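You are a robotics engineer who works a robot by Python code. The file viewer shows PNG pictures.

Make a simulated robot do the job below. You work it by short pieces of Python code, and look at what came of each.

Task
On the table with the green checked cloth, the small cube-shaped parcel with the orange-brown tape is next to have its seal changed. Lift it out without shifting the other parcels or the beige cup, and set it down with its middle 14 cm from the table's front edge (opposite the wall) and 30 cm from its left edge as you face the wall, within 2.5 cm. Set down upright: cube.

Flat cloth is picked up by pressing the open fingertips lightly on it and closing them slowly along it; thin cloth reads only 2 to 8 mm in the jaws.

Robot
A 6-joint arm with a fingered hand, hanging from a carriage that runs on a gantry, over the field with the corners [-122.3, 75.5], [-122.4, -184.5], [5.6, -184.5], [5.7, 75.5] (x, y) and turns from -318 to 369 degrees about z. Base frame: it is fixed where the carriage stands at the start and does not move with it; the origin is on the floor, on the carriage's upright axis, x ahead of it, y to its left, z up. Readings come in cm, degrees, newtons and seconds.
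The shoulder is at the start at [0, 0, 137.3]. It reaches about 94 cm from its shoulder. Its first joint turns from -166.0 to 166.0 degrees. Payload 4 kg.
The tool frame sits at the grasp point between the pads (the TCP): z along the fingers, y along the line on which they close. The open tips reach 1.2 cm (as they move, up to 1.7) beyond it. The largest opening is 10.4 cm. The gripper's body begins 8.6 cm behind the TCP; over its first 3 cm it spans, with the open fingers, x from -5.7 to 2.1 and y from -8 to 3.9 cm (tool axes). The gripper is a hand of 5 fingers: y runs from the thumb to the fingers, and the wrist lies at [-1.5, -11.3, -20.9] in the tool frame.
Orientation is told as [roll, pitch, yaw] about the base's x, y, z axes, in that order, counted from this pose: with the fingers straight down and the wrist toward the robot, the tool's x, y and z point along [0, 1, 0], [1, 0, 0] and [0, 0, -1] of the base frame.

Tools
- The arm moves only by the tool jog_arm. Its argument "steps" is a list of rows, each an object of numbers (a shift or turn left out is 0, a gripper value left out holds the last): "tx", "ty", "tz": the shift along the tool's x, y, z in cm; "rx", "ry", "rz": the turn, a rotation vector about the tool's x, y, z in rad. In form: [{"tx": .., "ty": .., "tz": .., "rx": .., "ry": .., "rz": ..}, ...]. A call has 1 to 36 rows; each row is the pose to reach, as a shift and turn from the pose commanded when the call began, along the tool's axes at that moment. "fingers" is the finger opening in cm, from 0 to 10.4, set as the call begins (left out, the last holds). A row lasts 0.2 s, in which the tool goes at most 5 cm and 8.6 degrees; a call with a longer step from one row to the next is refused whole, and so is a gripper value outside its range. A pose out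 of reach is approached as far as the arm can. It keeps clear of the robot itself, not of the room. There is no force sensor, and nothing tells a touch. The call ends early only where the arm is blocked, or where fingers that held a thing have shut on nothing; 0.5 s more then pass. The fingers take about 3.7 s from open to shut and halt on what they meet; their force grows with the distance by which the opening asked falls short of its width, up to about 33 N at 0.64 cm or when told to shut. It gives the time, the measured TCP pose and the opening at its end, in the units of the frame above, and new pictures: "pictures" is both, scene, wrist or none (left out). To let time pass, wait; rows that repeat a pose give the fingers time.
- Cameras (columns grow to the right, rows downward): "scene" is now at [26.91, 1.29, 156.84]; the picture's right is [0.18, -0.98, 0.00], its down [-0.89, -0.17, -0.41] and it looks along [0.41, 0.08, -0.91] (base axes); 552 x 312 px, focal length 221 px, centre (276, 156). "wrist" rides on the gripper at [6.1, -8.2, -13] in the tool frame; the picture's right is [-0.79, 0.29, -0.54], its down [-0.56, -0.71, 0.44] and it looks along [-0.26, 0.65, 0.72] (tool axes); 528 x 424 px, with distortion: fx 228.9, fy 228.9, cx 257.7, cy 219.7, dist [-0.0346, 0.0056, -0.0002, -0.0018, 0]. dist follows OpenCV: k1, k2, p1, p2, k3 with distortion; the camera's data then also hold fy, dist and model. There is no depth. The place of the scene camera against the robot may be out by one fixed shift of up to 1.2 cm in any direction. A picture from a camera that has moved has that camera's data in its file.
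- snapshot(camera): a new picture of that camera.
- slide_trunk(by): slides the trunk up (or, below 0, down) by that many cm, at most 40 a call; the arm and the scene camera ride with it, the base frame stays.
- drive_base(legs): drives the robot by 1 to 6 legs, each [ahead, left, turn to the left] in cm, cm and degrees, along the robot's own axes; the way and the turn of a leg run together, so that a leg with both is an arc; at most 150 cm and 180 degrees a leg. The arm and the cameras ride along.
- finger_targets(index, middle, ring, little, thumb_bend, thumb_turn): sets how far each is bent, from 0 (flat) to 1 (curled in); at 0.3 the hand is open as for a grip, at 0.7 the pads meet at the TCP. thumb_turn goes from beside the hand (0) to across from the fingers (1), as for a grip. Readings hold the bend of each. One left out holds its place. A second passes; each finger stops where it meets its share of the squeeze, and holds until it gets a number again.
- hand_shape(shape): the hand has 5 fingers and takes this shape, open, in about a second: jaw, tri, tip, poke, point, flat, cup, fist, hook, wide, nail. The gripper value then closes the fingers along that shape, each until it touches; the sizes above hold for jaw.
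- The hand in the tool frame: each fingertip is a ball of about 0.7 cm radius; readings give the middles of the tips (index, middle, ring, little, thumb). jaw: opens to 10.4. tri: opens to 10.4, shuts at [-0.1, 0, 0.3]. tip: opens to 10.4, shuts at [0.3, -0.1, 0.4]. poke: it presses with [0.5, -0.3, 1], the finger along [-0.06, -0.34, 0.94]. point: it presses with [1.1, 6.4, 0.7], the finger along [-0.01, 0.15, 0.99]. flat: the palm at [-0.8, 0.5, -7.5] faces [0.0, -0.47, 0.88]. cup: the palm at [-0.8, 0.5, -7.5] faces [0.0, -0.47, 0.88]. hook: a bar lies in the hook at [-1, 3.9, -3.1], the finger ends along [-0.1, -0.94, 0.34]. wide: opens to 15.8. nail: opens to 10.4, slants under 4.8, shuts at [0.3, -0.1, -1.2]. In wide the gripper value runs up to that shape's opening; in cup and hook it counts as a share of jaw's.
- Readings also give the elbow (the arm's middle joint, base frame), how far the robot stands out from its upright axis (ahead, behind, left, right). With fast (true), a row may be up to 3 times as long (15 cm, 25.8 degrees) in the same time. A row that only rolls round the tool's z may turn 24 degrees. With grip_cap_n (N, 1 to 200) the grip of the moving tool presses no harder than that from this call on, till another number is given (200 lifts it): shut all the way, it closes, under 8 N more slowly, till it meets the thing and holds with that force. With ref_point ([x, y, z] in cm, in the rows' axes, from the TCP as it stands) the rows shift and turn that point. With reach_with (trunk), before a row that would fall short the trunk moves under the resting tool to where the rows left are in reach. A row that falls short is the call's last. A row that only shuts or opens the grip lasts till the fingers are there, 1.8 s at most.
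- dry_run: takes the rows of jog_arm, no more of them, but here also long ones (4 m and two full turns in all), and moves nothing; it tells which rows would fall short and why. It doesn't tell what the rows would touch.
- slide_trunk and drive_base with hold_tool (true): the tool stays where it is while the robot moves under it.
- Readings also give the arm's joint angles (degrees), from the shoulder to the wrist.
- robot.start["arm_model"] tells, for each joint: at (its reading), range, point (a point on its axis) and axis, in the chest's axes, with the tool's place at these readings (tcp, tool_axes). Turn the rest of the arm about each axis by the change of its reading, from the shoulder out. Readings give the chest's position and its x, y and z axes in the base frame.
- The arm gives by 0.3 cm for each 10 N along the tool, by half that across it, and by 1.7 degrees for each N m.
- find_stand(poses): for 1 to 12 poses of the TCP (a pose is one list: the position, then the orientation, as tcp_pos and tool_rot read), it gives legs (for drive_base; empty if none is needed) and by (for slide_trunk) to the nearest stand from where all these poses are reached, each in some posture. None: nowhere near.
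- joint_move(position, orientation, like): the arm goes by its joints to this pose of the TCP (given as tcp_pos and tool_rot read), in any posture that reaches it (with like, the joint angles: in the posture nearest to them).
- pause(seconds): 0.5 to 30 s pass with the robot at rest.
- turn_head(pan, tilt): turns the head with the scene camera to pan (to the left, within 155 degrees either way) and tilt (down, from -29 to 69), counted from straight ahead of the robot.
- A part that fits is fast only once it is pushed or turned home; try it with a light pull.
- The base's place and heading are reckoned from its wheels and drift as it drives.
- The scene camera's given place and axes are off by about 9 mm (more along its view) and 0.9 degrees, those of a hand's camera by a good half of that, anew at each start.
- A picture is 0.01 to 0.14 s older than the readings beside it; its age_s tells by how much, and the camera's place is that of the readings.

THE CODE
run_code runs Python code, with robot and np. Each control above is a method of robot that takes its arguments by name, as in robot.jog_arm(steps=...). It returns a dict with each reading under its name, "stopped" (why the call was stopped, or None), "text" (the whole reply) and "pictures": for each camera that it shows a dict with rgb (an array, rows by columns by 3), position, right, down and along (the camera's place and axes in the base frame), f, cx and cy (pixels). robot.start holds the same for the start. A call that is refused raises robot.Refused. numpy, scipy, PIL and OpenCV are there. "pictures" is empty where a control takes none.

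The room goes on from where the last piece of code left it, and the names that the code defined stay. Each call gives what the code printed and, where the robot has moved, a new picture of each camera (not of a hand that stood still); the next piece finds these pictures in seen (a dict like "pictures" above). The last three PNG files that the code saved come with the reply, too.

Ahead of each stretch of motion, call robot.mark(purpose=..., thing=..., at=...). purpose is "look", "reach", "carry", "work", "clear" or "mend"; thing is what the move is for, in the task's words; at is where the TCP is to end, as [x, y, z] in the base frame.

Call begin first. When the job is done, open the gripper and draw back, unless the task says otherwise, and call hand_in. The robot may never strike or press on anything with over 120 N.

Request:
begin()

```text
The code runs in /workdir/runs/start0.
t: 0.0
tcp_pos: [33.75, -22.68, 82.65]
tool_rot: [-0.1, 0.0, -0.1]
grip_width: 10.37
shape: jaw
bend: [0.3, 0.3, 0.3, 0.3, 0.3, 0.98]
fingertips: [[1.08, 5.78, 0.27], [-0.98, 5.95, 0.38], [-3.16, 5.93, 0.0], [-5.48, 5.45, -1.88], [-0.04, -5.83, 0.16]]
joint angles: [60.8, 4.2, 0.0, 102.2, -83.6, -58.1, 27.6]
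elbow: [3.29, -5.59, 99.73]
trunk travel left (down, up): [-32.3, 27.5]
robot x, y, heading: [-0.24, -0.03, -0.1]
stands out: [41.3, 9.6, 9.6, 33.0]
chest position: [0.02, 0.01, 137.28]
chest axes: [[1.0, 0.0, 0.0], [0.0, 1.0, 0.0], [0.0, 0.0, 1.0]]
head pan, tilt: [10.6, 65.6]
at 0 s; pictures: scene, wrist
```

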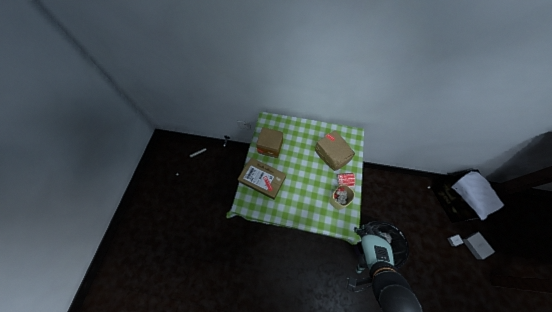

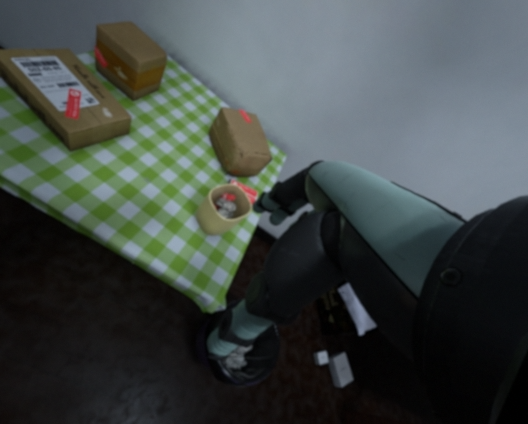

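```python
from PIL import Image
import cv2
S=robot.start
print(S.keys())
print(S['text'])
for k,p in S['pictures'].items():
    print(k,{a:(b if a!='rgb' else b.shape) for a,b in p.items()})
print(S['arm_model'])
def save(p,name,box=None,sc=3,gain=1.0):
    im=Image.fromarray(np.clip(p['rgb'].astype(float)*gain,0,255).astype(np.uint8))
    if box: im=im.crop(box)
    im=im.resize((im.width*sc,im.height*sc),Image.BICUBIC); im.save(name)
s0=S['pictures']['scene']; w0=S['pictures']['wrist']
save(s0,'s0.png',(215,100,385,255),7,1.3)
save(w0,'w0.png',(0,0,320,340),4,1.3)
```

```text
dict_keys(['stopped', 'text', 't', 'tcp_pos', 'tool_rot', 'grip_width', 'shape', 'bend', 'fingertips', 'joint angles', 'elbow', 'trunk travel left (down, up)', 'robot x, y, heading', 'stands out', 'chest position', 'chest axes', 'head pan, tilt', 'pictures', 'arm_model'])
t: 0.0
tcp_pos: [33.75, -22.68, 82.65]
tool_rot: [-0.1, 0.0, -0.1]
grip_width: 10.37
shape: jaw
bend: [0.3, 0.3, 0.3, 0.3, 0.3, 0.98]
fingertips: [[1.08, 5.78, 0.27], [-0.98, 5.95, 0.38], [-3.16, 5.93, 0.0], [-5.48, 5.45, -1.88], [-0.04, -5.83, 0.16]]
joint angles: [60.8, 4.2, 0.0, 102.2, -83.6, -58.1, 27.6]
elbow: [3.29, -5.59, 99.73]
trunk travel left (down, up): [-32.3, 27.5]
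robot x, y, heading: [-0.24, -0.03, -0.1]
stands out: [41.3, 9.6, 9.6, 33.0]
chest position: [0.02, 0.01, 137.28]
chest axes: [[1.0, 0.0, 0.0], [0.0, 1.0, 0.0], [0.0, 0.0, 1.0]]
head pan, tilt: [10.6, 65.6]
scene {'position': array([ 26.91,   1.29, 156.84]), 'right': array([ 0.1836, -0.983 ,  0.    ]), 'down': array([-0.8949, -0.1672, -0.4139]), 'along': array([ 0.4068,  0.076 , -0.9103]), 'f': 220.9, 'cx': 276.0, 'cy': 156.0, 'age_s': 0.032, 'rgb': (312, 552, 3)}
wrist {'position': array([ 25.6 , -16.42,  95.78]), 'right': array([ 0.2872, -0.7888,  0.5433]), 'down': array([-0.7068, -0.5574, -0.4355]), 'along': array([ 0.6464, -0.259 , -0.7177]), 'f': 228.9, 'cx': 257.7, 'cy': 219.7, 'fy': 228.9, 'dist': array([-0.0346,  0.0056, -0.0002, -0.0018,  0.    ]), 'model': 'radial', 'age_s': 0.046, 'rgb': (424, 528, 3)}
{'at': [60.8, 4.17, 0.0, 102.19, -83.65, -58.11, 27.58], 'range': [[-164.0, 164.0], [-66.0, 124.0], [0.0, 0.0], [2.0, 147.0], [-84.0, 84.0], [-115.0, 115.0], [-172.0, 172.0]], 'point': [[0.0, 0.0, 10.28], [0.0, 0.0, 0.0], [0.4, -0.72, -11.25], [3.16, -5.65, -37.22], [15.19, -27.17, -33.89], [22.37, -24.11, -33.64], [26.59, -24.12, -39.23]], 'axis': [[0.0, 0.0, -1.0], [-0.8729, -0.4879, 0.0], [0.0, 0.0, 0.0], [-0.8729, -0.4879, 0.0], [0.1374, -0.2459, -0.9595], [0.3687, -0.8864, 0.2799], [0.6023, -0.0016, -0.7982]], 'slides': [False, False, False, False, False, False, False], 'tcp': [33.74, -22.64, -54.56], 'tool_axes': [[0.001, 1.0, -0.0012], [1.0, -0.001, 0.0007], [0.0007, -0.0012, -1.0]]}
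at 0 s; pictures: s0.png, w0.png
```

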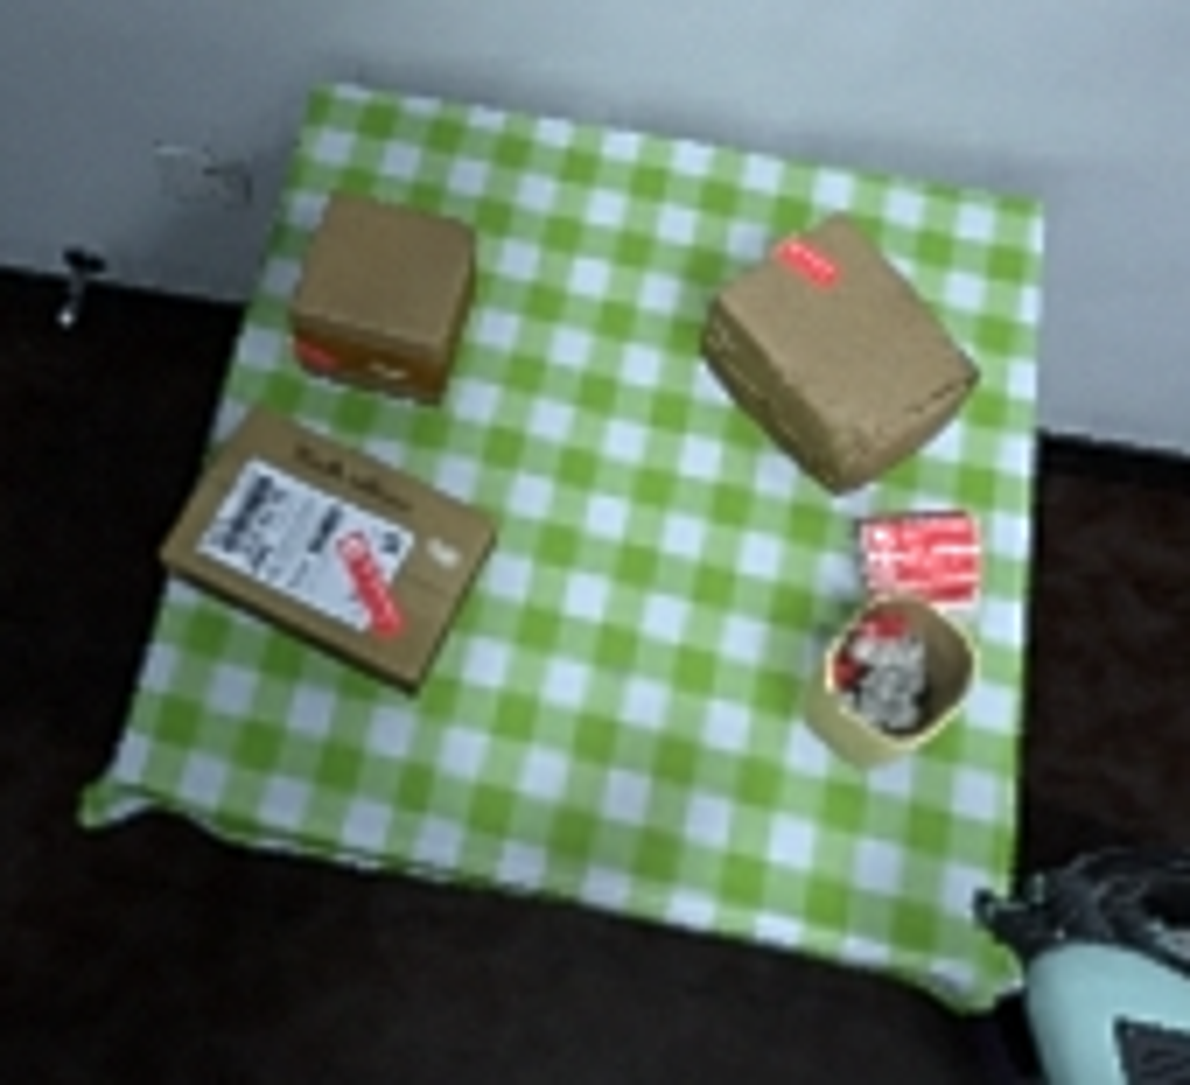

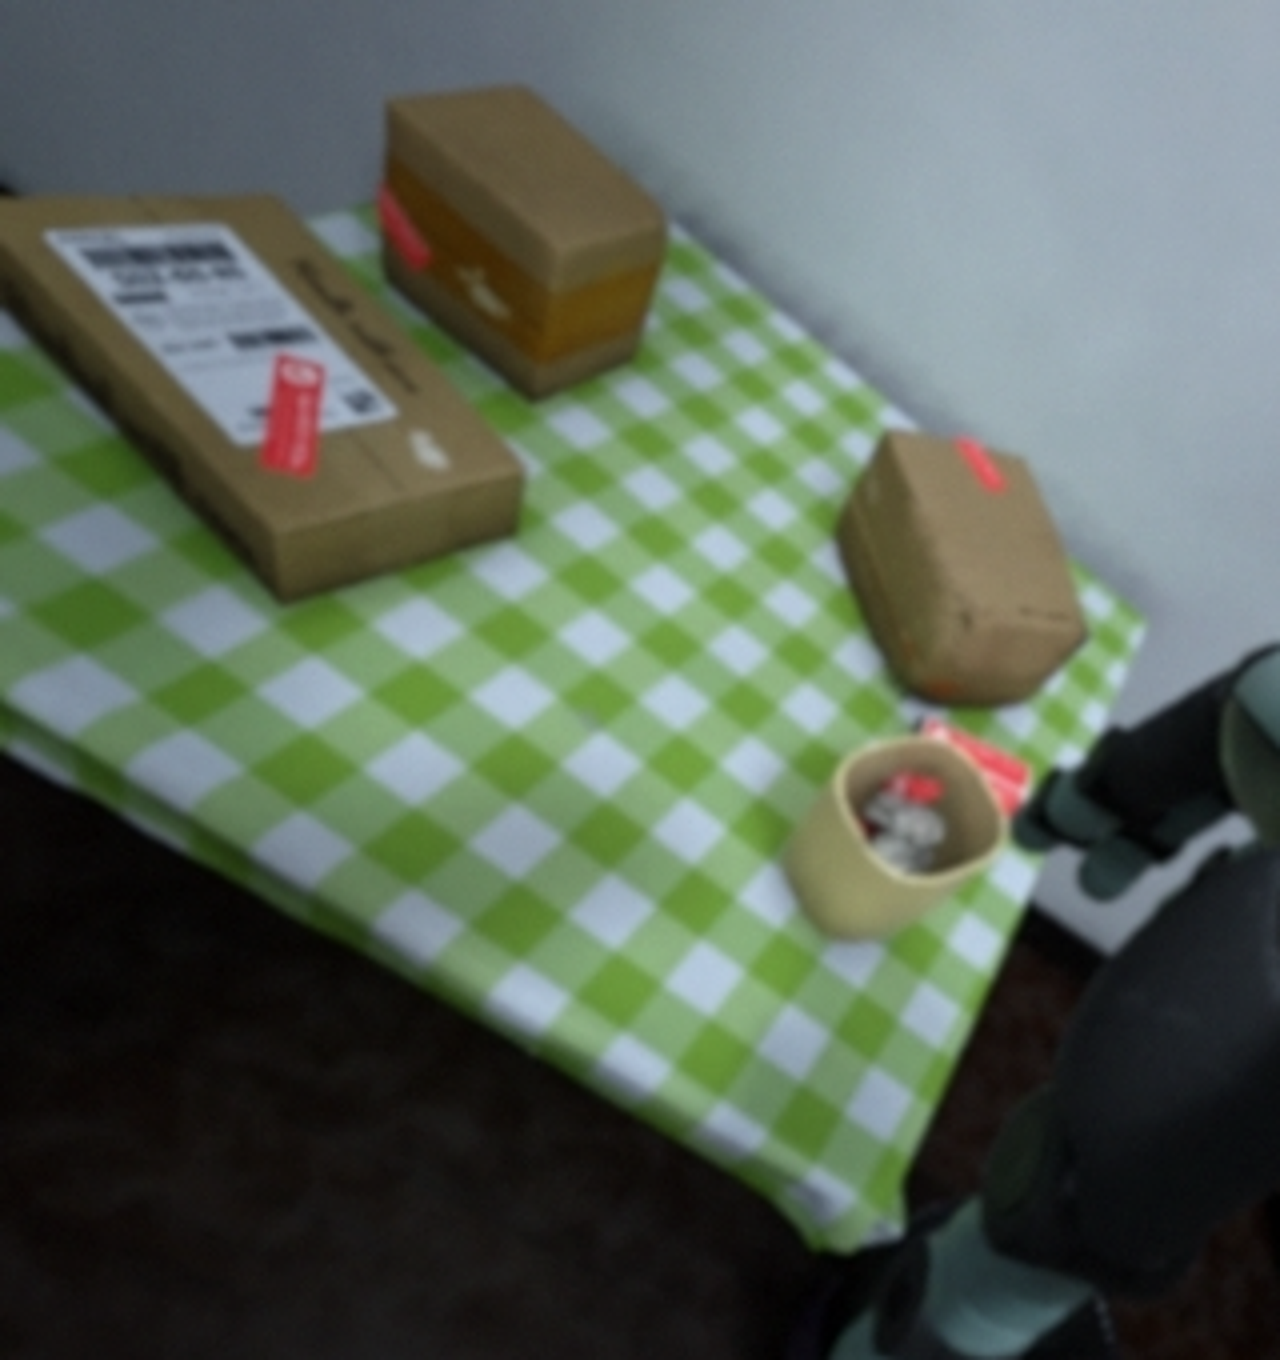

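```python
def ray(p,u,v):
    if 'dist' in p:
        K=np.array([[p['f'],0,p['cx']],[0,p['fy'],p['cy']],[0,0,1]])
        x,y=cv2.undistortPoints(np.array([[[u,v]]],float),K,np.array(p['dist'],float))[0,0]
    else: x,y=(u-p['cx'])/p['f'],(v-p['cy'])/p['f']
    d=p['right']*x+p['down']*y+p['along']; return np.array(p['position'],float),d/np.linalg.norm(d)
def onz(p,u,v,z):
    o,d=ray(p,u,v); return o+d*(z-o[2])/d[2]
def proj(p,X):
    X=np.atleast_2d(X)-p['position']; c=np.stack([X@p['right'],X@p['down'],X@p['along']],1)
    K=np.array([[p['f'],0,p['cx']],[0,p.get('fy',p['f']),p['cy']],[0,0,1]])
    return cv2.projectPoints(c,np.zeros(3),np.zeros(3),K,np.array(p.get('dist',np.zeros(5)),float))[0][:,0]
def tri(rs):
    A=np.zeros((3,3));b=np.zeros(3)
    for o,d in rs:
        M=np.eye(3)-np.outer(d,d);A+=M;b+=M@o
    X=np.linalg.solve(A,b); return X,[round(float(np.linalg.norm(np.cross(X-o,d))),2) for o,d in rs]
np.set_printoptions(precision=2,suppress=True)
sp=lambda u,v:(215+u/7-.5,100+v/7-.5)
wp=lambda u,v:(u/4-.5,v/4-.5)
pts={'cube top FL':((293,311),(387,102)),'cube top BL':((333,195),(522,86)),'cube top BR':((476,225),(667,212)),'cube top FR':((443,350),(556,246)),'cube bot FR':((438,404),(535,398)),
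'flat top FR':((417,681),(274,528)),'flat top BR':((498,522),(524,468)),'flat top BL':((259,403),(275,196)),
'table BR':((1043,203),(1145,622)),'seal':((806,262),(981,466)),'flatseal':((370,584),(293,416)),'flat white':((441,551),(429,450))}
for k,(a,b) in pts.items():
    print(k,*tri([ray(s0,*sp(*a)),ray(w0,*wp(*b))]))
```

```text
cube top FL [73.25 19.61 63.03] [0.12, 0.12]
cube top BL [82.78 18.88 63.04] [0.15, 0.15]
cube top BR [82.    8.67 63.2 ] [0.36, 0.36]
cube top FR [71.89  9.08 63.49] [0.27, 0.27]
cube bot FR [72.59  9.29 53.3 ] [0.03, 0.03]
flat top FR [50.71  6.66 58.8 ] [0.05, 0.05]
flat top BR [62.42  3.44 58.36] [0.17, 0.17]
flat top BL [68.21 21.36 57.94] [0.16, 0.16]
table BR [ 98.73 -33.55  52.29] [0.74, 0.74]
seal [ 83.93 -14.36  62.26] [0.39, 0.39]
flatseal [56.77 10.97 58.07] [0.02, 0.02]
flat white [59.89  6.77 58.03] [0.04, 0.04]
at 0 s; pictures: none, as the robot has not moved
```

```python
def ortho(p,z,name=None,xr=(25,110),yr=(-45,40),sc=12,gain=1.3,marks=()):
    xs=np.arange(xr[1],xr[0],-1/sc); ys=np.arange(yr[1],yr[0],-1/sc)
    X,Y=np.meshgrid(xs,ys,indexing='ij')
    P=np.stack([X,Y,np.full_like(X,z)],-1).reshape(-1,3)-p['position']
    cz=P@p['along'];x=P@p['right']/cz;y=P@p['down']/cz
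    if 'dist' in p:
        k1,k2,p1,p2,k3=p['dist'];r2=x*x+y*y;k=1+k1*r2+k2*r2*r2
        x,y=x*k+2*p1*x*y+p2*(r2+2*x*x),y*k+p1*(r2+2*y*y)+2*p2*x*y
    u=x*p['f']+p['cx'];v=y*p.get('fy',p['f'])+p['cy'];u[cz<0]=-10
    im=cv2.remap(p['rgb'],u.reshape(X.shape).astype(np.float32),v.reshape(X.shape).astype(np.float32),cv2.INTER_CUBIC)
    im=np.clip(im*gain,0,255).astype(np.uint8)
    if name:
        im2=im.copy()
        for gx in range(int(np.ceil(xr[0]/10))*10,int(xr[1]),10):
            r=int((xr[1]-gx)*sc);cv2.line(im2,(0,r),(im.shape[1],r),(255,255,0),1);cv2.putText(im2,str(gx),(2,r-2),0,.5,(255,255,0))
        for gy in range(int(np.ceil(yr[0]/10))*10,int(yr[1]),10):
            c=int((yr[1]-gy)*sc);cv2.line(im2,(c,0),(c,im.shape[0]),(255,255,0),1);cv2.putText(im2,str(gy),(c+2,14),0,.5,(255,255,0))
        for m in marks: cv2.circle(im2,(int((yr[1]-m[1])*sc),int((xr[1]-m[0])*sc)),4,(255,0,255),-1)
        Image.fromarray(im2).save(name)
    return im
_=ortho(s0,53.3,'os.png');_=ortho(w0,53.3,'ow.png')
```

```text
at 0 s; pictures: os.png, ow.png
```

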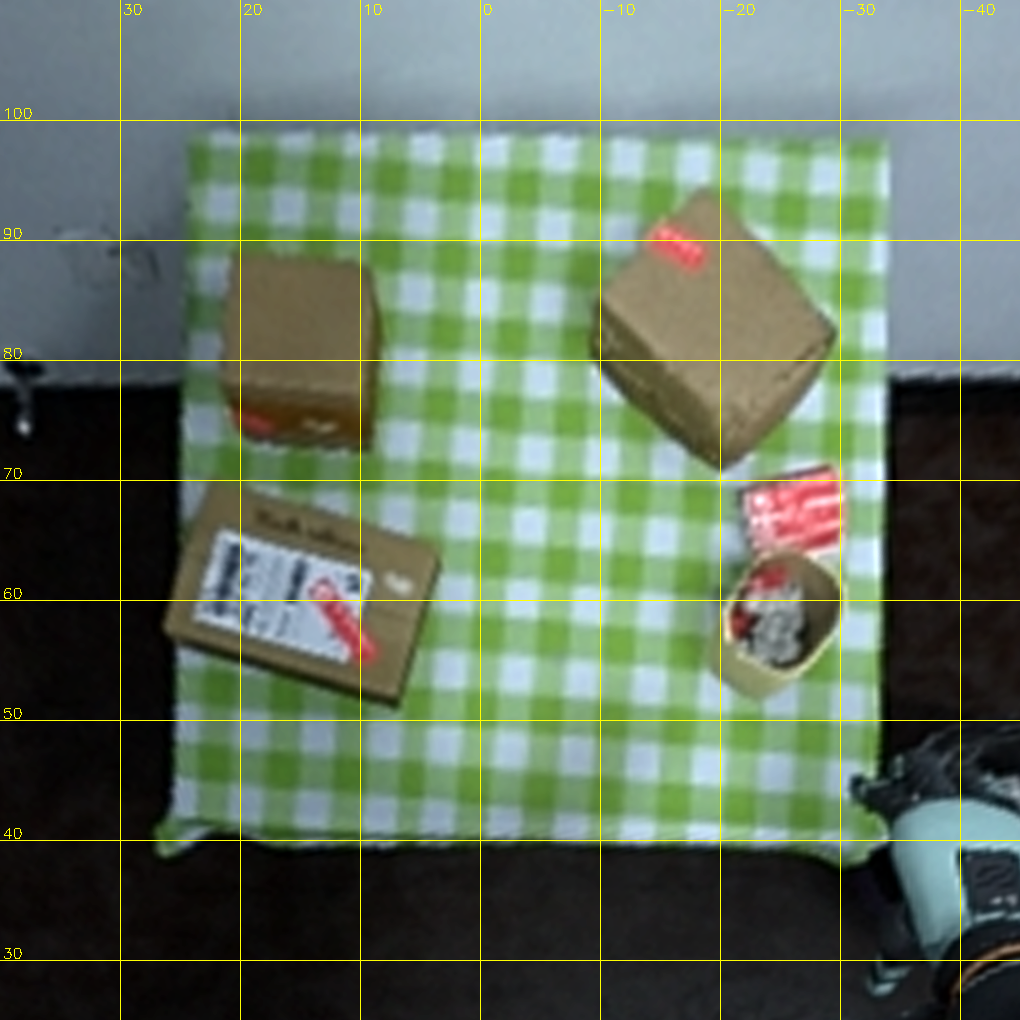

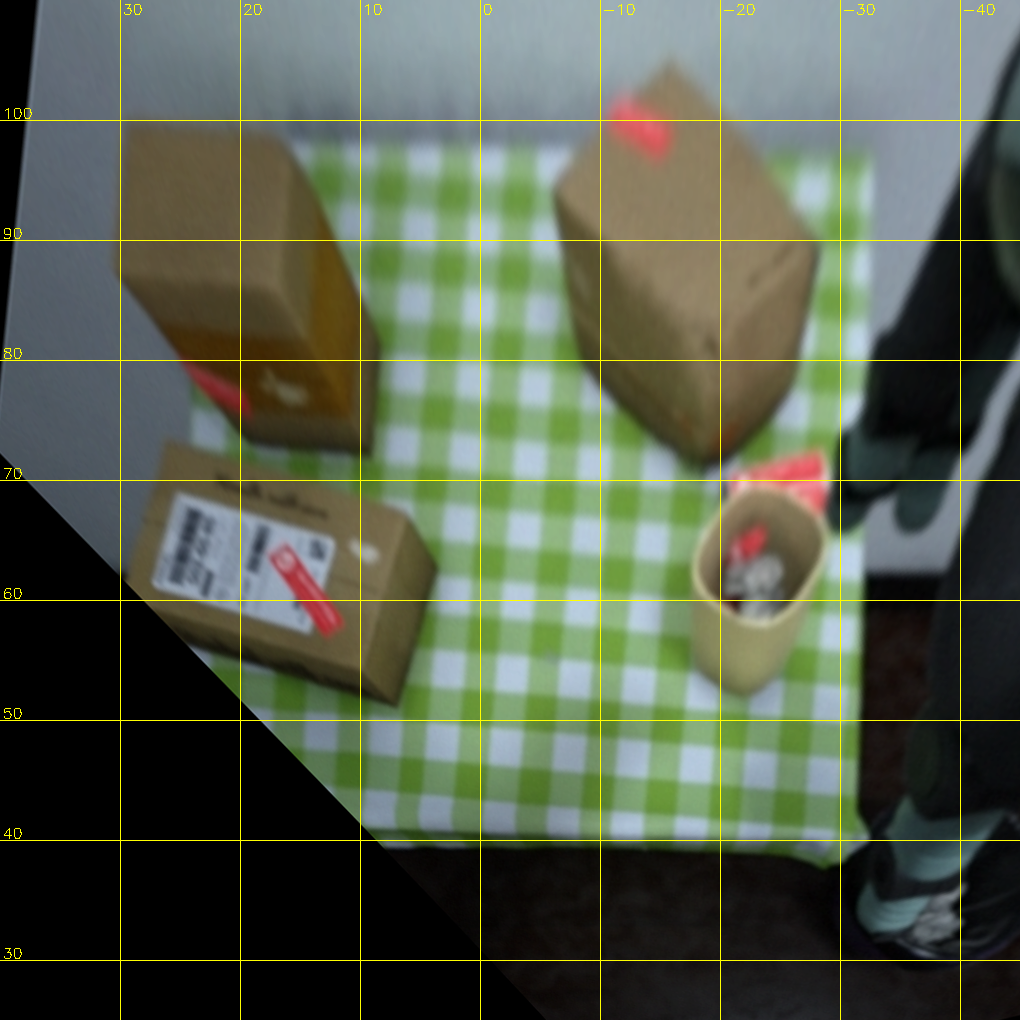

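```python
from scipy import ndimage as ndi
from scipy.optimize import least_squares
from scipy.spatial.transform import Rotation as Rot
def checks(p,z,pitch=5.55,sc=12,xr=(25,110),yr=(-45,40),thr=.9):
    im=ortho(p,z,sc=sc,gain=1.0).astype(np.float32)
    B=im[...,2]; h=int(pitch*sc*.5)
    g=np.arange(-h,h+1)/sc; sq=(np.abs(g)<pitch/4).astype(float); sq=ndi.gaussian_filter1d(sq,4)
    T=(sq[:,None]+sq[None,:]).astype(np.float32)
    R=cv2.matchTemplate(B,T,cv2.TM_CCOEFF_NORMED)
    out=[]
    for r,c in zip(*np.nonzero((R==ndi.maximum_filter(R,25))&(R>thr))):
        if not(0<r<R.shape[0]-1 and 0<c<R.shape[1]-1): continue
        if B[r:r+2*h,c:c+2*h].std()<15: continue
        dr=.5*(R[r-1,c]-R[r+1,c])/(R[r-1,c]-2*R[r,c]+R[r+1,c]);dc=.5*(R[r,c-1]-R[r,c+1])/(R[r,c-1]-2*R[r,c]+R[r,c+1])
        X=np.array([xr[1]-(r+dr+h)/sc,yr[1]-(c+dc+h)/sc,z]); out.append([X[0],X[1],*proj(p,X)[0],R[r,c]])
    return np.array(out)
cs=checks(s0,53.3);cw=checks(w0,53.3,5.4)
_=ortho(s0,53.3,'os.png',marks=cs);_=ortho(w0,53.3,'ow.png',marks=cw)
print(len(cs),len(cw))
for ps in ([[77.5,14.5,58,0,0,-4],[77.5,14.5,74,0,0,-4],[55,-5,58,0,0,-4],[55,-5,70,0,0,-4]],):
    print(robot.find_stand(poses=ps)['text'])
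print(robot.dry_run(steps=[dict(tx=37,ty=43.7,tz=10),dict(tx=37,ty=43.7,tz=24),dict(tx=37,ty=43.7,tz=12),dict(tx=17.7,ty=21.5,tz=12),dict(tx=17.7,ty=21.5,tz=24)])['text'])
```

```text
50 39
legs: None
by: None
would fall short: row 1, 2, 3, 4, 5 (row 1: the arm is stretched; short by 12.6 cm and 0.0 degrees; the last pose is in reach with the trunk moved by -10.0 cm; with reach_with the robot looks for a place from which the rows are in reach)
fingertips at the last pose, as now bent (base frame): [[61.1, -3.9, 58.4], [61.2, -6.0, 58.3], [61.2, -8.1, 58.7], [60.8, -10.5, 60.5], [49.4, -5.0, 58.5]]
at 1 s; pictures: scene, wrist, os.png, ow.png
```

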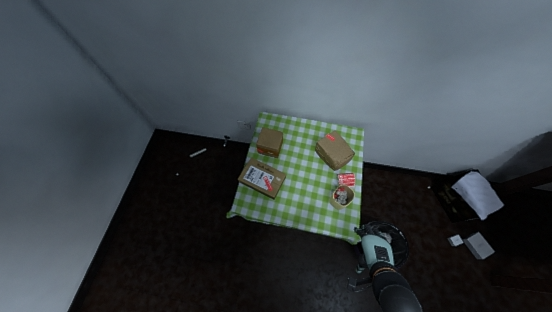

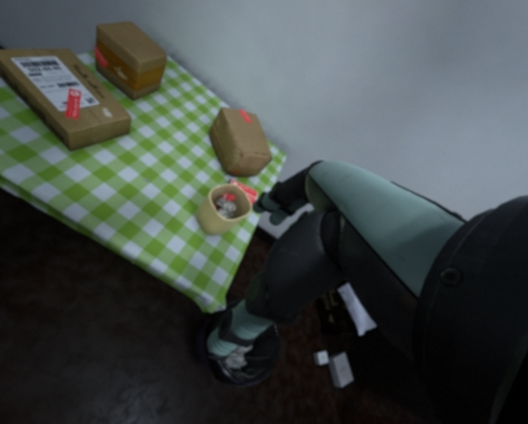

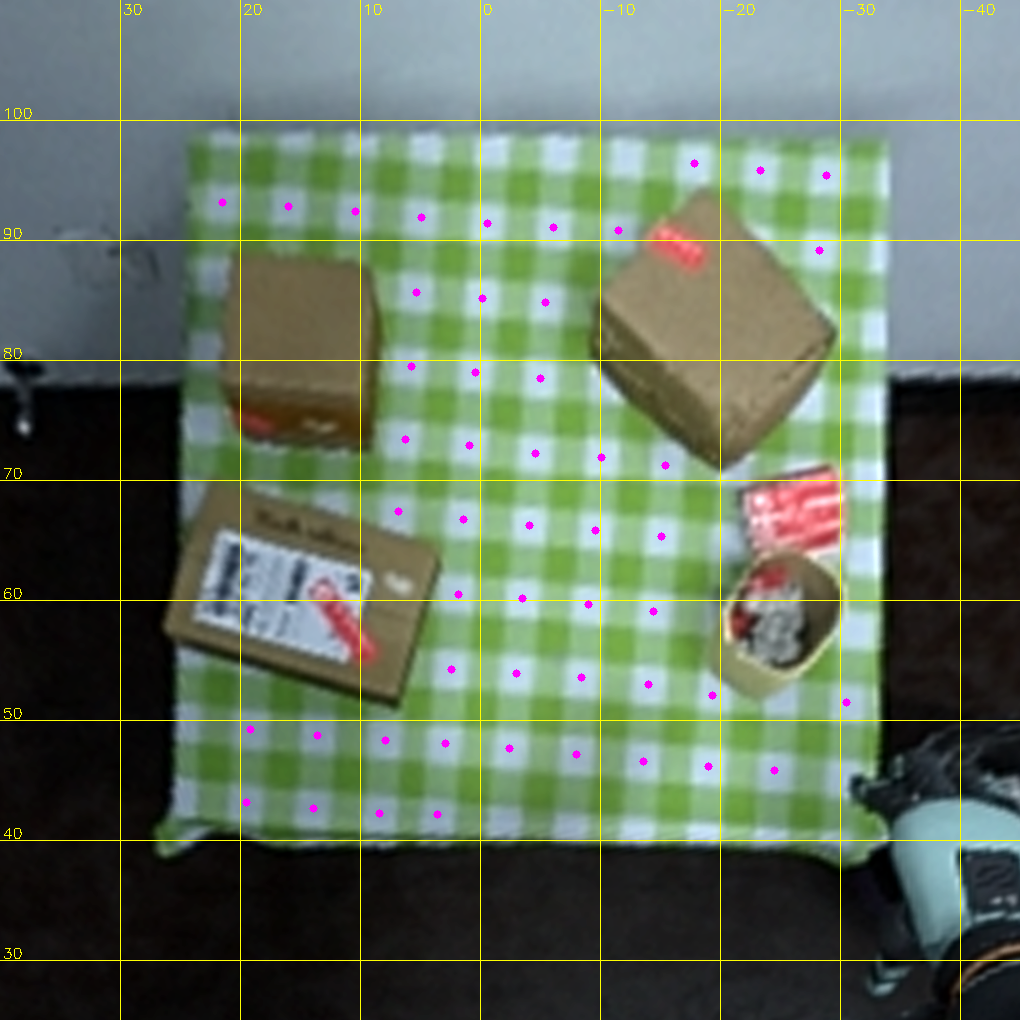

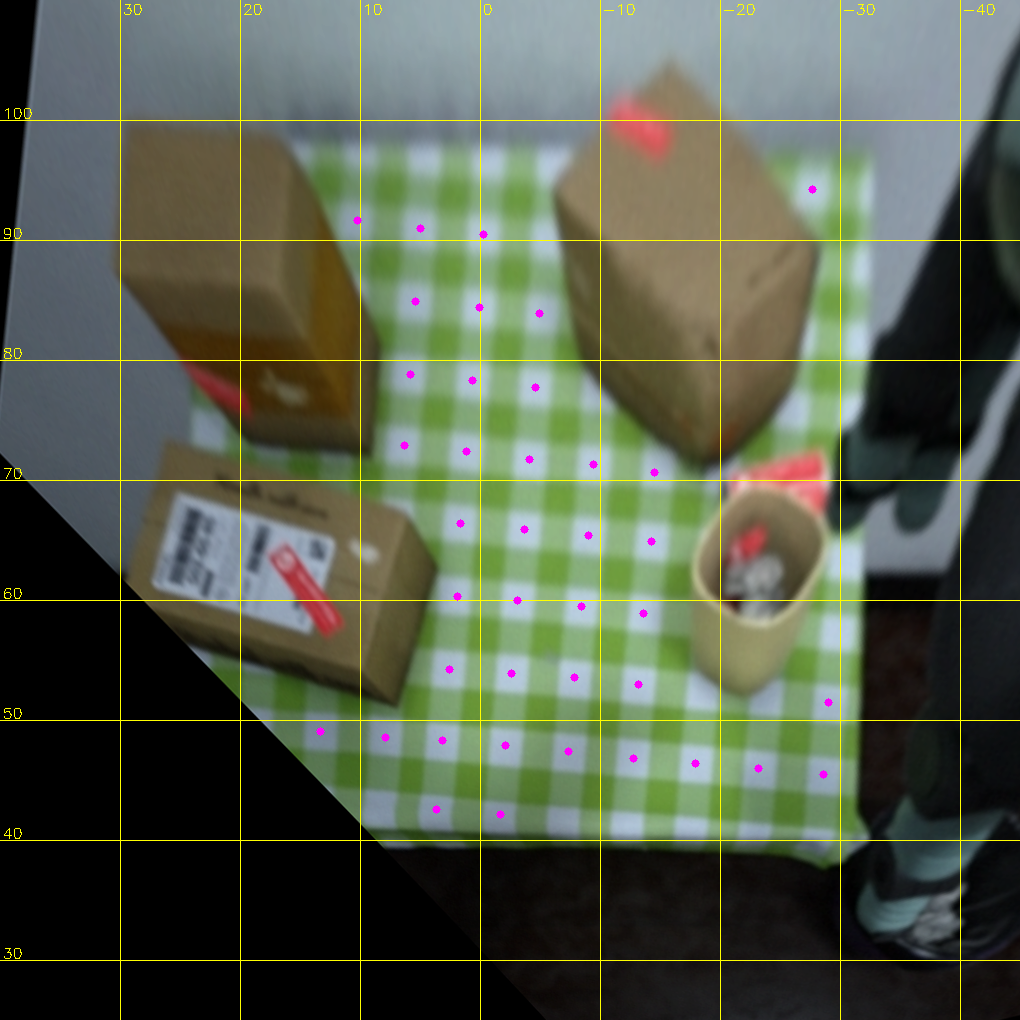

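```python
def adj(p,e):
    # e: shift (camera axes) and rotvec (camera axes, deg)
    R=np.stack([p['right'],p['down'],p['along']],1); q=dict(p)
    q['position']=p['position']+R@e[:3]; R2=R@Rot.from_rotvec(np.radians(e[3:6])).as_matrix()
    q['right'],q['down'],q['along']=R2.T; return q
def bundle(views,z0=52):
    # views: (pic, kind, checks)
    ref=[];obs=[]
    for vi,(p,k,c) in enumerate(views):
        for r in c:
            if r[0]<44: continue
            d=[np.hypot(*(r[:2]-q)) for q in ref]
            if d and min(d)<2.2: j=int(np.argmin(d))
            else: ref.append(r[:2]);j=len(ref)-1
            obs.append((vi,j,r[2],r[3]))
    obs=np.array(obs);n=len(ref)
    def f(x):
        e={'s':x[1:7],'w':x[7:13]};P=np.c_[x[13:].reshape(-1,2),np.full(n,x[0])];res=[]
        for vi,(p,k,c) in enumerate(views):
            o=obs[obs[:,0]==vi]; res.append(((proj(adj(p,e[k]),P[o[:,1].astype(int)])-o[:,2:])/.3).ravel())
        res+= [e['s']/[.6,.6,.9,.55,.55,.55],e['w']/[.28,.28,.4,.3,.3,.3]]
        return np.concatenate(res)
    r=least_squares(f,np.r_[z0,np.zeros(12),np.ravel(ref)])
    C=np.linalg.inv(r.jac.T@r.jac)
    print('z',r.x[0],'+-',np.sqrt(C[0,0]),'es',r.x[1:7],'ew',r.x[7:13],'rms px',np.sqrt(np.mean(r.fun[:-12]**2))*.3)
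    return r.x[0],r.x[1:7],r.x[7:13]
views=[(s0,'s',cs),(w0,'w',cw)]
zt,es,ew=bundle(views)
for k,(a,b) in pts.items():
    print(k,*tri([ray(adj(s0,es),*sp(*a)),ray(adj(w0,ew),*wp(*b))]))
M=S['arm_model']
AT=np.array(M['at']);RG=np.array(M['range']);PT=np.array(M['point']);AX=np.array(M['axis'])
R0=np.array([[0,1,0],[1,0,0],[0,0,-1.]]).T
def Rof(rpy): return Rot.from_euler('xyz',rpy,degrees=True).as_matrix()@R0
def rpyof(R): return Rot.from_matrix(R@R0.T).as_euler('xyz',degrees=True)
def fk(q,allp=False):
    R=np.eye(3);t=np.zeros(3);ps=[]
    for i in range(7):
        ps.append(R@PT[i]+t)
        if i==2: continue
        Ri=Rot.from_rotvec(AX[i]/np.linalg.norm(AX[i])*np.radians(q[i]-AT[i])).as_matrix()
        t=R@(PT[i]-Ri@PT[i])+t;R=R@Ri
    out=(R@np.array(M['tcp'])+t,R@np.array(M['tool_axes']).T)
    return out+(np.array(ps),) if allp else out
IDX=[0,1,3,4,5,6]
def ik(p,R,chest,q0,head=0):
    H=Rot.from_euler('z',head,degrees=True).as_matrix();p=H.T@(np.array(p)-chest);R=H.T@R
    def f(x):
        q=np.zeros(7);q[IDX]=x;a,b=fk(q);return np.r_[a-p,Rot.from_matrix(b@R.T).as_rotvec()*30]
    r=least_squares(f,np.clip(np.array(q0,float)[IDX],RG[IDX,0]+.01,RG[IDX,1]-.01),bounds=(RG[IDX,0],RG[IDX,1]))
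    q=np.zeros(7);q[IDX]=r.x;return q,np.linalg.norm(r.fun)
for ch in ([0,0,110],[5,0,110],[5,10,110],[5,0,106],[5,10,106]):
  for pit in (0,-15,-25):
    print(ch,pit)
    for P in ([78,15,58],[78,15,72],[55,-5,58]):
        q,e=ik(P,Rof([0,pit,-5]),np.array(ch),[0,40,0,40,0,-40,0]);print('    ',P,q.round(0),round(e,2))
```

```text
z 50.41989259779074 +- 0.8887993528366792 es [-0.34 -0.09  0.37  0.53 -0.4   0.3 ] ew [ 0.07  0.05 -0.02 -0.15 -0.18 -0.06] rms px 0.04089381351773389
cube top FL [75.11 21.19 61.46] [0.08, 0.08]
cube top BL [84.88 20.4  61.5 ] [0.06, 0.06]
cube top BR [84.1   9.89 61.59] [0.16, 0.16]
cube top FR [73.77 10.37 61.81] [0.13, 0.13]
cube bot FR [74.81 10.76 50.85] [0.1, 0.1]
flat top FR [52.23  8.16 56.26] [0.08, 0.08]
flat top BR [64.31  4.71 56.  ] [0.03, 0.03]
flat top BL [70.05 23.13 56.02] [0.19, 0.19]
table BR [101.   -33.5   50.35] [0.12, 0.12]
seal [ 85.96 -13.84  60.61] [0.06, 0.06]
flatseal [58.41 12.55 55.77] [0.03, 0.03]
flat white [61.69  8.19 55.66] [0.03, 0.03]
[0, 0, 110] 0
     [78, 15, 58] [-13.  59.   0.  12.  12. -32.   8.] 4.21
     [78, 15, 72] [-14.  71.   0.  11.  16. -45.   4.] 0.09
     [55, -5, 58] [  8.  12.   0.  93.  -5. -68.   2.] 0.0
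[0, 0, 110] -15
     [78, 15, 58] [-15.  55.   0.  12.  16. -16.   8.] 2.03
     [78, 15, 72] [-17.  50.   0.  47.  24. -45.  -4.] 0.0
     [55, -5, 58] [  8.   4.   0.  97.  -4. -49.   1.] 0.0
[0, 0, 110] -25
     [78, 15, 58] [-16.  52.   0.  12.  18.  -4.   9.] 1.49
     [78, 15, 72] [-18.  44.   0.  54.  24. -35.  -4.] 0.0
     [55, -5, 58] [  8.  -0.   0.  97.  -4. -34.   0.] 0.0
[5, 0, 110] 0
     [78, 15, 58] [-15.  58.   0.  12.  14. -34.   8.] 0.25
     [78, 15, 72] [-17.  52.   0.  51.  32. -65. -11.] 0.0
     [55, -5, 58] [ 10.   5.   0. 102.  -9. -70.   4.] 0.0
[5, 0, 110] -15
     [78, 15, 58] [-17.  41.   0.  40.  20. -29.   4.] 0.0
     [78, 15, 72] [-19.  41.   0.  66.  32. -53. -11.] 0.0
     [55, -5, 58] [ 10.  -3.   0. 105.  -6. -50.   2.] 0.0
[5, 0, 110] -25
     [78, 15, 58] [-19.  36.   0.  43.  22. -18.   5.] 0.0
     [78, 15, 72] [-20.  35.   0.  71.  30. -42.  -9.] 0.0
     [55, -5, 58] [ 10.  -8.   0. 104.  -6. -34.   1.] 0.0
[5, 10, 110] 0
     [78, 15, 58] [ -5.  48.   0.  34.   9. -45.   2.] 0.0
     [78, 15, 72] [ -7.  47.   0.  60.  20. -69. -10.] 0.0
     [55, -5, 58] [ 29.  11.   0.  96. -39. -67.  17.] 0.0
[5, 10, 110] -15
     [78, 15, 58] [ -6.  35.   0.  50.  11. -34.   1.] 0.0
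     [78, 15, 72] [ -7.  36.   0.  73.  18. -57.  -8.] 0.0
     [55, -5, 58] [ 30.   2.   0. 100. -31. -48.   8.] 0.0
[5, 10, 110] -25
     [78, 15, 58] [ -7.  31.   0.  53.  12. -22.   1.] 0.0
     [78, 15, 72] [ -8.  31.   0.  78.  16. -46.  -6.] 0.0
     [55, -5, 58] [ 32.  -2.   0.  99. -29. -34.   4.] 0.0
[5, 0, 106] 0
     [78, 15, 58] [-15.  51.   0.  34.  19. -48.   3.] 0.0
     [78, 15, 72] [-18.  54.   0.  53.  39. -68. -19.] 0.0
     [55, -5, 58] [ 12.   7.   0. 108. -18. -77.  12.] 0.0
[5, 0, 106] -15
     [78, 15, 58] [-18.  39.   0.  51.  23. -38.   0.] 0.0
     [78, 15, 72] [-19.  43.   0.  69.  37. -57. -17.] 0.0
     [55, -5, 58] [ 10.  -2.   0. 111.  -8. -57.   3.] 0.0
[5, 0, 106] -25
     [78, 15, 58] [-19.  34.   0.  54.  24. -26.   1.] 0.0
     [78, 15, 72] [-20.  37.   0.  75.  33. -47. -13.] 0.0
     [55, -5, 58] [ 11.  -7.   0. 111.  -7. -41.   2.] 0.0
[5, 10, 106] 0
     [78, 15, 58] [ -6.  45.   0.  45.  11. -54.  -0.] 0.0
     [78, 15, 72] [ -8.  50.   0.  63.  29. -74. -17.] 0.0
     [55, -5, 58] [ 31.  15.   0.  99. -58. -72.  35.] 0.0
[5, 10, 106] -15
     [78, 15, 58] [ -7.  34.   0.  59.  12. -41.  -1.] 0.0
     [78, 15, 72] [ -8.  39.   0.  77.  23. -62. -12.] 0.0
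     [55, -5, 58] [ 32.   4.   0. 105. -37. -54.  15.] 0.0
[5, 10, 106] -25
     [78, 15, 58] [ -7.  29.   0.  62.  12. -29.  -0.] 0.0
     [78, 15, 72] [ -8.  32.   0.  82.  19. -52.  -9.] 0.0
     [55, -5, 58] [ 33.  -2.   0. 105. -32. -40.   8.] 0.0
at 1 s; pictures: none, as the robot has not moved
```

```python
for ch in ([5.2,9,107],[5.2,9,109]):
    print(ch)
    for P in ([58,2,82],[70,12,74],[80,16,58],[81.5,16,57],[80,16,72],[56,-3.5,66],[56,-3.5,58]):
        q,e=ik(P,Rof([0,0,-5]),np.array(ch),[0,40,0,40,0,-40,0]);print('    ',P,q.round(0),round(e,2),(fk(q,True)[2][3]+ch).round(0))
for P in ([56,2,82],[58,4,82],[62,6,82]):
  for z in (137.3,127,117,107):
    q,e=ik(P,Rof([0,0,-4]),np.array([5.2,9,z]),[0,40,0,40,0,-40,0]);print(P,z,q.round(0),round(e,2))
_=ortho(adj(s0,es),zt,'os.png');_=ortho(adj(w0,ew),zt,'ow.png')
```

```text
[5.2, 9, 107]
     [58, 2, 82] [   9.   31.    0.  119.    6. -113.   -9.] 0.0 [28.  5. 77.]
     [70, 12, 74] [  5.  41.   0.  86. -56. -90.  57.] 0.44 [33.  7. 81.]
     [80, 16, 58] [ -7.  53.   0.  28.  10. -45.   3.] 0.0 [37. 13. 87.]
     [81.5, 16, 57] [ -7.  60.   0.  12.   8. -35.   5.] 0.95 [39. 13. 92.]
     [80, 16, 72] [ -9.  53.   0.  54.  24. -69. -11.] 0.0 [37. 14. 87.]
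     [56, -3.5, 66] [  8.  21.   0. 107.  70. -92. -72.] 0.0 [22.  7. 73.]
     [56, -3.5, 58] [ 26.  12.   0. 100. -44. -72.  26.] 0.0 [16.  4. 71.]
[5.2, 9, 109]
     [58, 2, 82] [   9.   29.    0.  118.    7. -110.  -10.] 0.0 [26.  6. 78.]
     [70, 12, 74] [-11.  42.   0.  81.  69. -80. -56.] 0.0 [33. 14. 83.]
     [80, 16, 58] [ -7.  59.   0.  12.   9. -34.   5.] 0.1 [39. 13. 93.]
     [81.5, 16, 57] [ -7.  59.   0.  12.   8. -33.   5.] 1.71 [39. 13. 93.]
     [80, 16, 72] [ -8.  52.   0.  53.  21. -67.  -8.] 0.0 [37. 14. 89.]
     [56, -3.5, 66] [ 29.  22.   0. 102. -84. -76.  64.] 0.51 [20.  1. 75.]
     [56, -3.5, 58] [ 24.  11.   0.  98. -35. -69.  17.] 0.0 [15.  5. 73.]
[56, 2, 82] 137.3 [ 14.   6.   0.  95. -13. -64.   4.] 0.0
[56, 2, 82] 127 [ 21.  16.   0. 105. -66. -79.  51.] 0.0
[56, 2, 82] 117 [   8.   18.    0.  118.   15. -100.  -18.] 0.0
[56, 2, 82] 107 [  10.   29.    0.  123.    8. -115.  -12.] 0.2
[58, 4, 82] 137.3 [  9.   9.   0.  92.  -7. -64.   2.] 0.0
[58, 4, 82] 127 [ 15.  14.   0. 105. -40. -80.  31.] 0.0
[58, 4, 82] 117 [  6.  20.   0. 115.   9. -98. -11.] 0.0
[58, 4, 82] 107 [   7.   31.    0.  120.    5. -113.   -7.] 0.0
[62, 6, 82] 137.3 [  5.  14.   0.  84.  -1. -62.   0.] 0.0
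[62, 6, 82] 127 [  5.  17.   0.  99.  -4. -79.   3.] 0.0
[62, 6, 82] 117 [  4.  24.   0. 107.   2. -95.  -2.] 0.0
[62, 6, 82] 107 [   5.   34.    0.  112.    1. -109.   -1.] 0.0
at 1 s; pictures: os.png, ow.png
```

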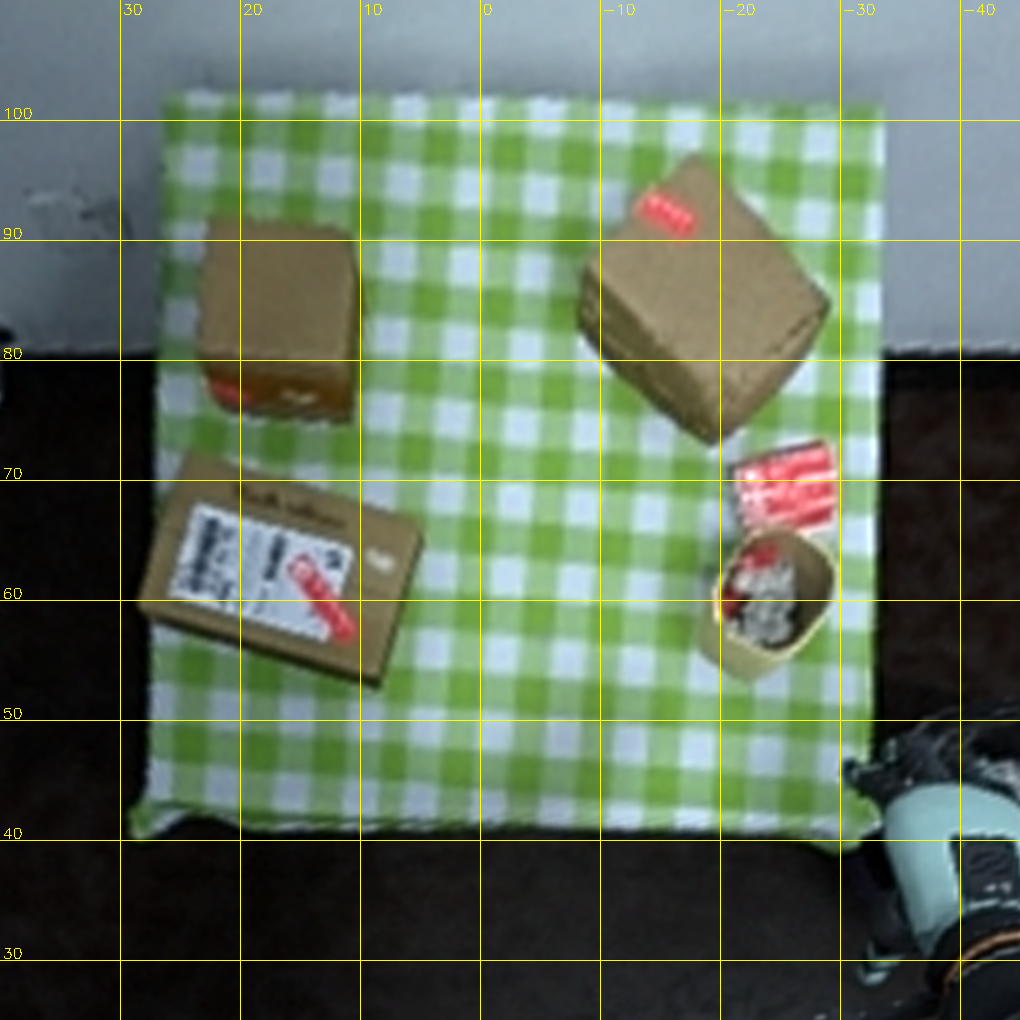

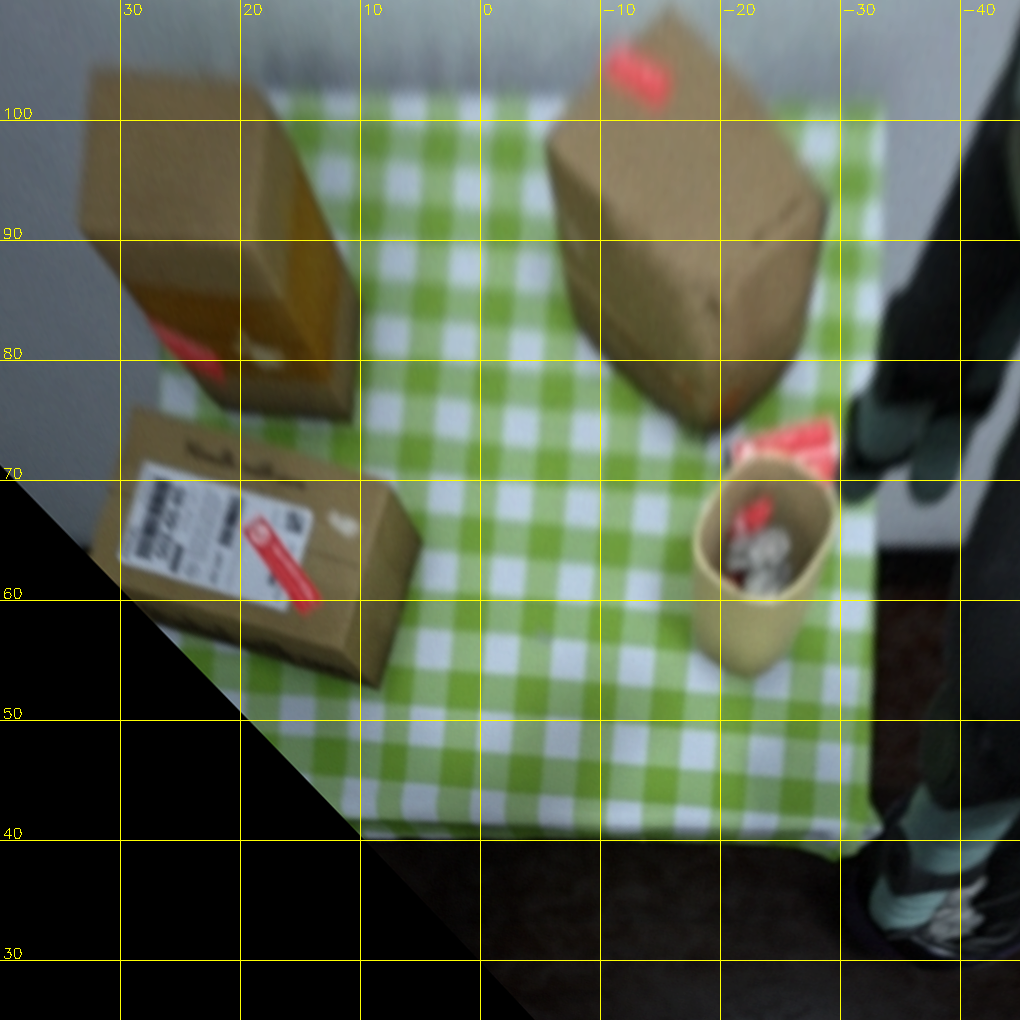

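```python
def chk(way,q,n=4):
    for a,b in zip(way[:-1],way[1:]):
        a=np.array(a,float);b=np.array(b,float)
        for t in np.linspace(0,1,n+1)[1:]:
            w=a+(b-a)*t;q,e=ik(w[:3],Rof(w[3:6]),w[6:],q);print(w.round(0),q.round(0),round(e,2))
    return q
c1=[5.4,5,137.3];c2=[5.4,5,106.3]
_=chk([[39.1,-17.7,82.65,0,0,0]+c1,[72,12,77,0,-18,-4]+c1,[72,12,77,0,-18,-4]+c2,[79.5,16,66,0,-6,-5]+c2,[79.5,16,58,0,-6,-5]+c2,[79,15.5,67,0,-6,-5]+c2,[66,1,67,0,-6,-5]+c2,[56,-2,63,0,-6,-5]+c2,[56,-2,58,0,-6,-5]+c2],AT)
```

```text
[ 47. -10.  81.   0.  -4.  -1.   5.   5. 137.] [ 40.  -1.   0. 102. -48. -56.  11.] 0.0
[ 56.  -3.  80.   0.  -9.  -2.   5.   5. 137.] [ 17.   1.   0.  94. -17. -49.   2.] 0.0
[ 64.   5.  78.   0. -14.  -3.   5.   5. 137.] [  1.  10.   0.  78.   2. -38.   0.] 0.0
[ 72.  12.  77.   0. -18.  -4.   5.   5. 137.] [-10.  25.   0.  51.  12. -21.   4.] 0.0
[ 72.  12.  77.   0. -18.  -4.   5.   5. 130.] [-10.  22.   0.  70.  14. -37.  -1.] 0.0
[ 72.  12.  77.   0. -18.  -4.   5.   5. 122.] [-11.  22.   0.  83.  19. -50.  -6.] 0.0
[ 72.  12.  77.   0. -18.  -4.   5.   5. 114.] [-12.  26.   0.  92.  28. -61. -15.] 0.0
[ 72.  12.  77.   0. -18.  -4.   5.   5. 106.] [-15.  34.   0.  96.  49. -70. -36.] 0.0
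[ 74.  13.  74.   0. -15.  -4.   5.   5. 106.] [-14.  35.   0.  88.  41. -68. -27.] 0.0
[ 76.  14.  72.   0. -12.  -4.   5.   5. 106.] [-14.  38.   0.  79.  34. -66. -20.] 0.0
[ 78.  15.  69.   0.  -9.  -5.   5.   5. 106.] [-13.  41.   0.  69.  29. -62. -13.] 0.0
[ 80.  16.  66.   0.  -6.  -5.   5.   5. 106.] [-13.  46.   0.  56.  23. -58.  -7.] 0.0
[ 80.  16.  64.   0.  -6.  -5.   5.   5. 106.] [-13.  45.   0.  53.  21. -55.  -5.] 0.0
[ 80.  16.  62.   0.  -6.  -5.   5.   5. 106.] [-12.  45.   0.  50.  19. -52.  -3.] 0.0
[ 80.  16.  60.   0.  -6.  -5.   5.   5. 106.] [-12.  45.   0.  46.  18. -49.  -1.] 0.0
[ 80.  16.  58.   0.  -6.  -5.   5.   5. 106.] [-12.  46.   0.  42.  16. -45.   1.] 0.0
[ 79.  16.  60.   0.  -6.  -5.   5.   5. 106.] [-12.  45.   0.  48.  18. -49.  -1.] 0.0
[ 79.  16.  62.   0.  -6.  -5.   5.   5. 106.] [-12.  44.   0.  52.  20. -53.  -3.] 0.0
[ 79.  16.  65.   0.  -6.  -5.   5.   5. 106.] [-12.  44.   0.  56.  22. -57.  -6.] 0.0
[ 79.  16.  67.   0.  -6.  -5.   5.   5. 106.] [-13.  45.   0.  60.  25. -61.  -9.] 0.0
[ 76.  12.  67.   0.  -6.  -5.   5.   5. 106.] [-10.  38.   0.  72.  26. -66. -13.] 0.0
[ 72.   8.  67.   0.  -6.  -5.   5.   5. 106.] [ -7.  32.   0.  83.  25. -71. -15.] 0.0
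[ 69.   5.  67.   0.  -6.  -5.   5.   5. 106.] [ -2.  27.   0.  92.  19. -75. -14.] 0.0
[ 66.   1.  67.   0.  -6.  -5.   5.   5. 106.] [  6.  22.   0.  99.  -2. -78.   2.] 0.0
[ 64.   0.  66.   0.  -6.  -5.   5.   5. 106.] [  9.  18.   0. 103. -13. -79.  10.] 0.0
[ 61.  -0.  65.   0.  -6.  -5.   5.   5. 106.] [ 12.  15.   0. 107. -25. -78.  19.] 0.0
[ 58.  -1.  64.   0.  -6.  -5.   5.   5. 106.] [ 16.  12.   0. 110. -36. -77.  28.] 0.0
[ 56.  -2.  63.   0.  -6.  -5.   5.   5. 106.] [ 20.   9.   0. 113. -45. -76.  33.] 0.0
[ 56.  -2.  62.   0.  -6.  -5.   5.   5. 106.] [ 18.   7.   0. 112. -34. -74.  24.] 0.0
[ 56.  -2.  60.   0.  -6.  -5.   5.   5. 106.] [ 17.   6.   0. 111. -27. -72.  17.] 0.0
[ 56.  -2.  59.   0.  -6.  -5.   5.   5. 106.] [ 16.   5.   0. 109. -22. -70.  13.] 0.0
[ 56.  -2.  58.   0.  -6.  -5.   5.   5. 106.] [ 15.   4.   0. 108. -19. -68.  10.] 0.0
at 1 s; pictures: none, as the robot has not moved
```

```python
from scipy.interpolate import PchipInterpolator
def rows_for(cur,way,step=3.5,ease=True):
    # way: list of [x,y,z,roll,pitch,yaw] in base frame; smooth path through them
    W=np.array([list(cur['tcp_pos'])+list(cur['tool_rot'])]+[list(w) for w in way],float)
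    d=np.maximum(np.linalg.norm(np.diff(W[:,:3],axis=0),axis=1),np.linalg.norm(np.diff(W[:,3:],axis=0),axis=1)*.6)
    s=np.r_[0,np.cumsum(d)];F=PchipInterpolator(s,W)
    n=max(2,int(np.ceil(s[-1]/step*1.3)));t=np.linspace(0,1,n+1)[1:]
    if ease:t=.4*t+.6*(3*t*t-2*t**3)
    Rc=Rof(W[0,3:]);rows=[]
    for w in F(t*s[-1]):
        a=Rc.T@(w[:3]-W[0,:3]);r=Rot.from_matrix(Rc.T@Rof(w[3:])).as_rotvec()
        rows.append(dict(zip(['tx','ty','tz','rx','ry','rz'],map(float,np.r_[a,r]))))
    return rows
THING='the small cube-shaped parcel with the orange-brown tape'
robot.mark(purpose='reach',thing=THING,at=[79.5,16,58.3])
r=robot.drive_base(legs=[[5.5,5,0]]);print(r['text']);s1=r['pictures']['scene']
rows=rows_for(r,[[72,12,77,0,-18,-4]],4.4)
d=robot.dry_run(steps=rows);print(len(rows),d['text'])
```

```text
t: 2.1
tcp_pos: [39.08, -17.55, 82.68]
tool_rot: [-0.1, 0.0, -0.1]
grip_width: 10.37
shape: jaw
bend: [0.3, 0.3, 0.3, 0.3, 0.3, 0.98]
fingertips: [[1.08, 5.78, 0.27], [-0.98, 5.95, 0.38], [-3.16, 5.93, 0.0], [-5.48, 5.45, -1.88], [-0.04, -5.83, 0.16]]
joint angles: [60.8, 4.2, 0.0, 102.2, -83.6, -58.1, 27.6]
elbow: [8.39, -0.39, 100.2]
trunk travel left (down, up): [-32.3, 27.5]
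robot x, y, heading: [5.45, 5.58, 0.2]
stands out: [41.3, 9.7, 9.6, 33.0]
chest position: [5.3, 5.12, 137.21]
chest axes: [[1.0, 0.0, -0.0001], [0.0, 1.0, 0.0], [0.0001, 0.0, 1.0]]
head pan, tilt: [10.6, 65.6]
14 every row is in reach
fingertips at the last pose, as now bent (base frame): [[77.7, 12.8, 78.6], [77.6, 10.7, 78.5], [77.4, 8.6, 78.9], [76.3, 6.3, 80.5], [66.5, 12.5, 75.0]]
at 2 s; pictures: scene, wrist
```

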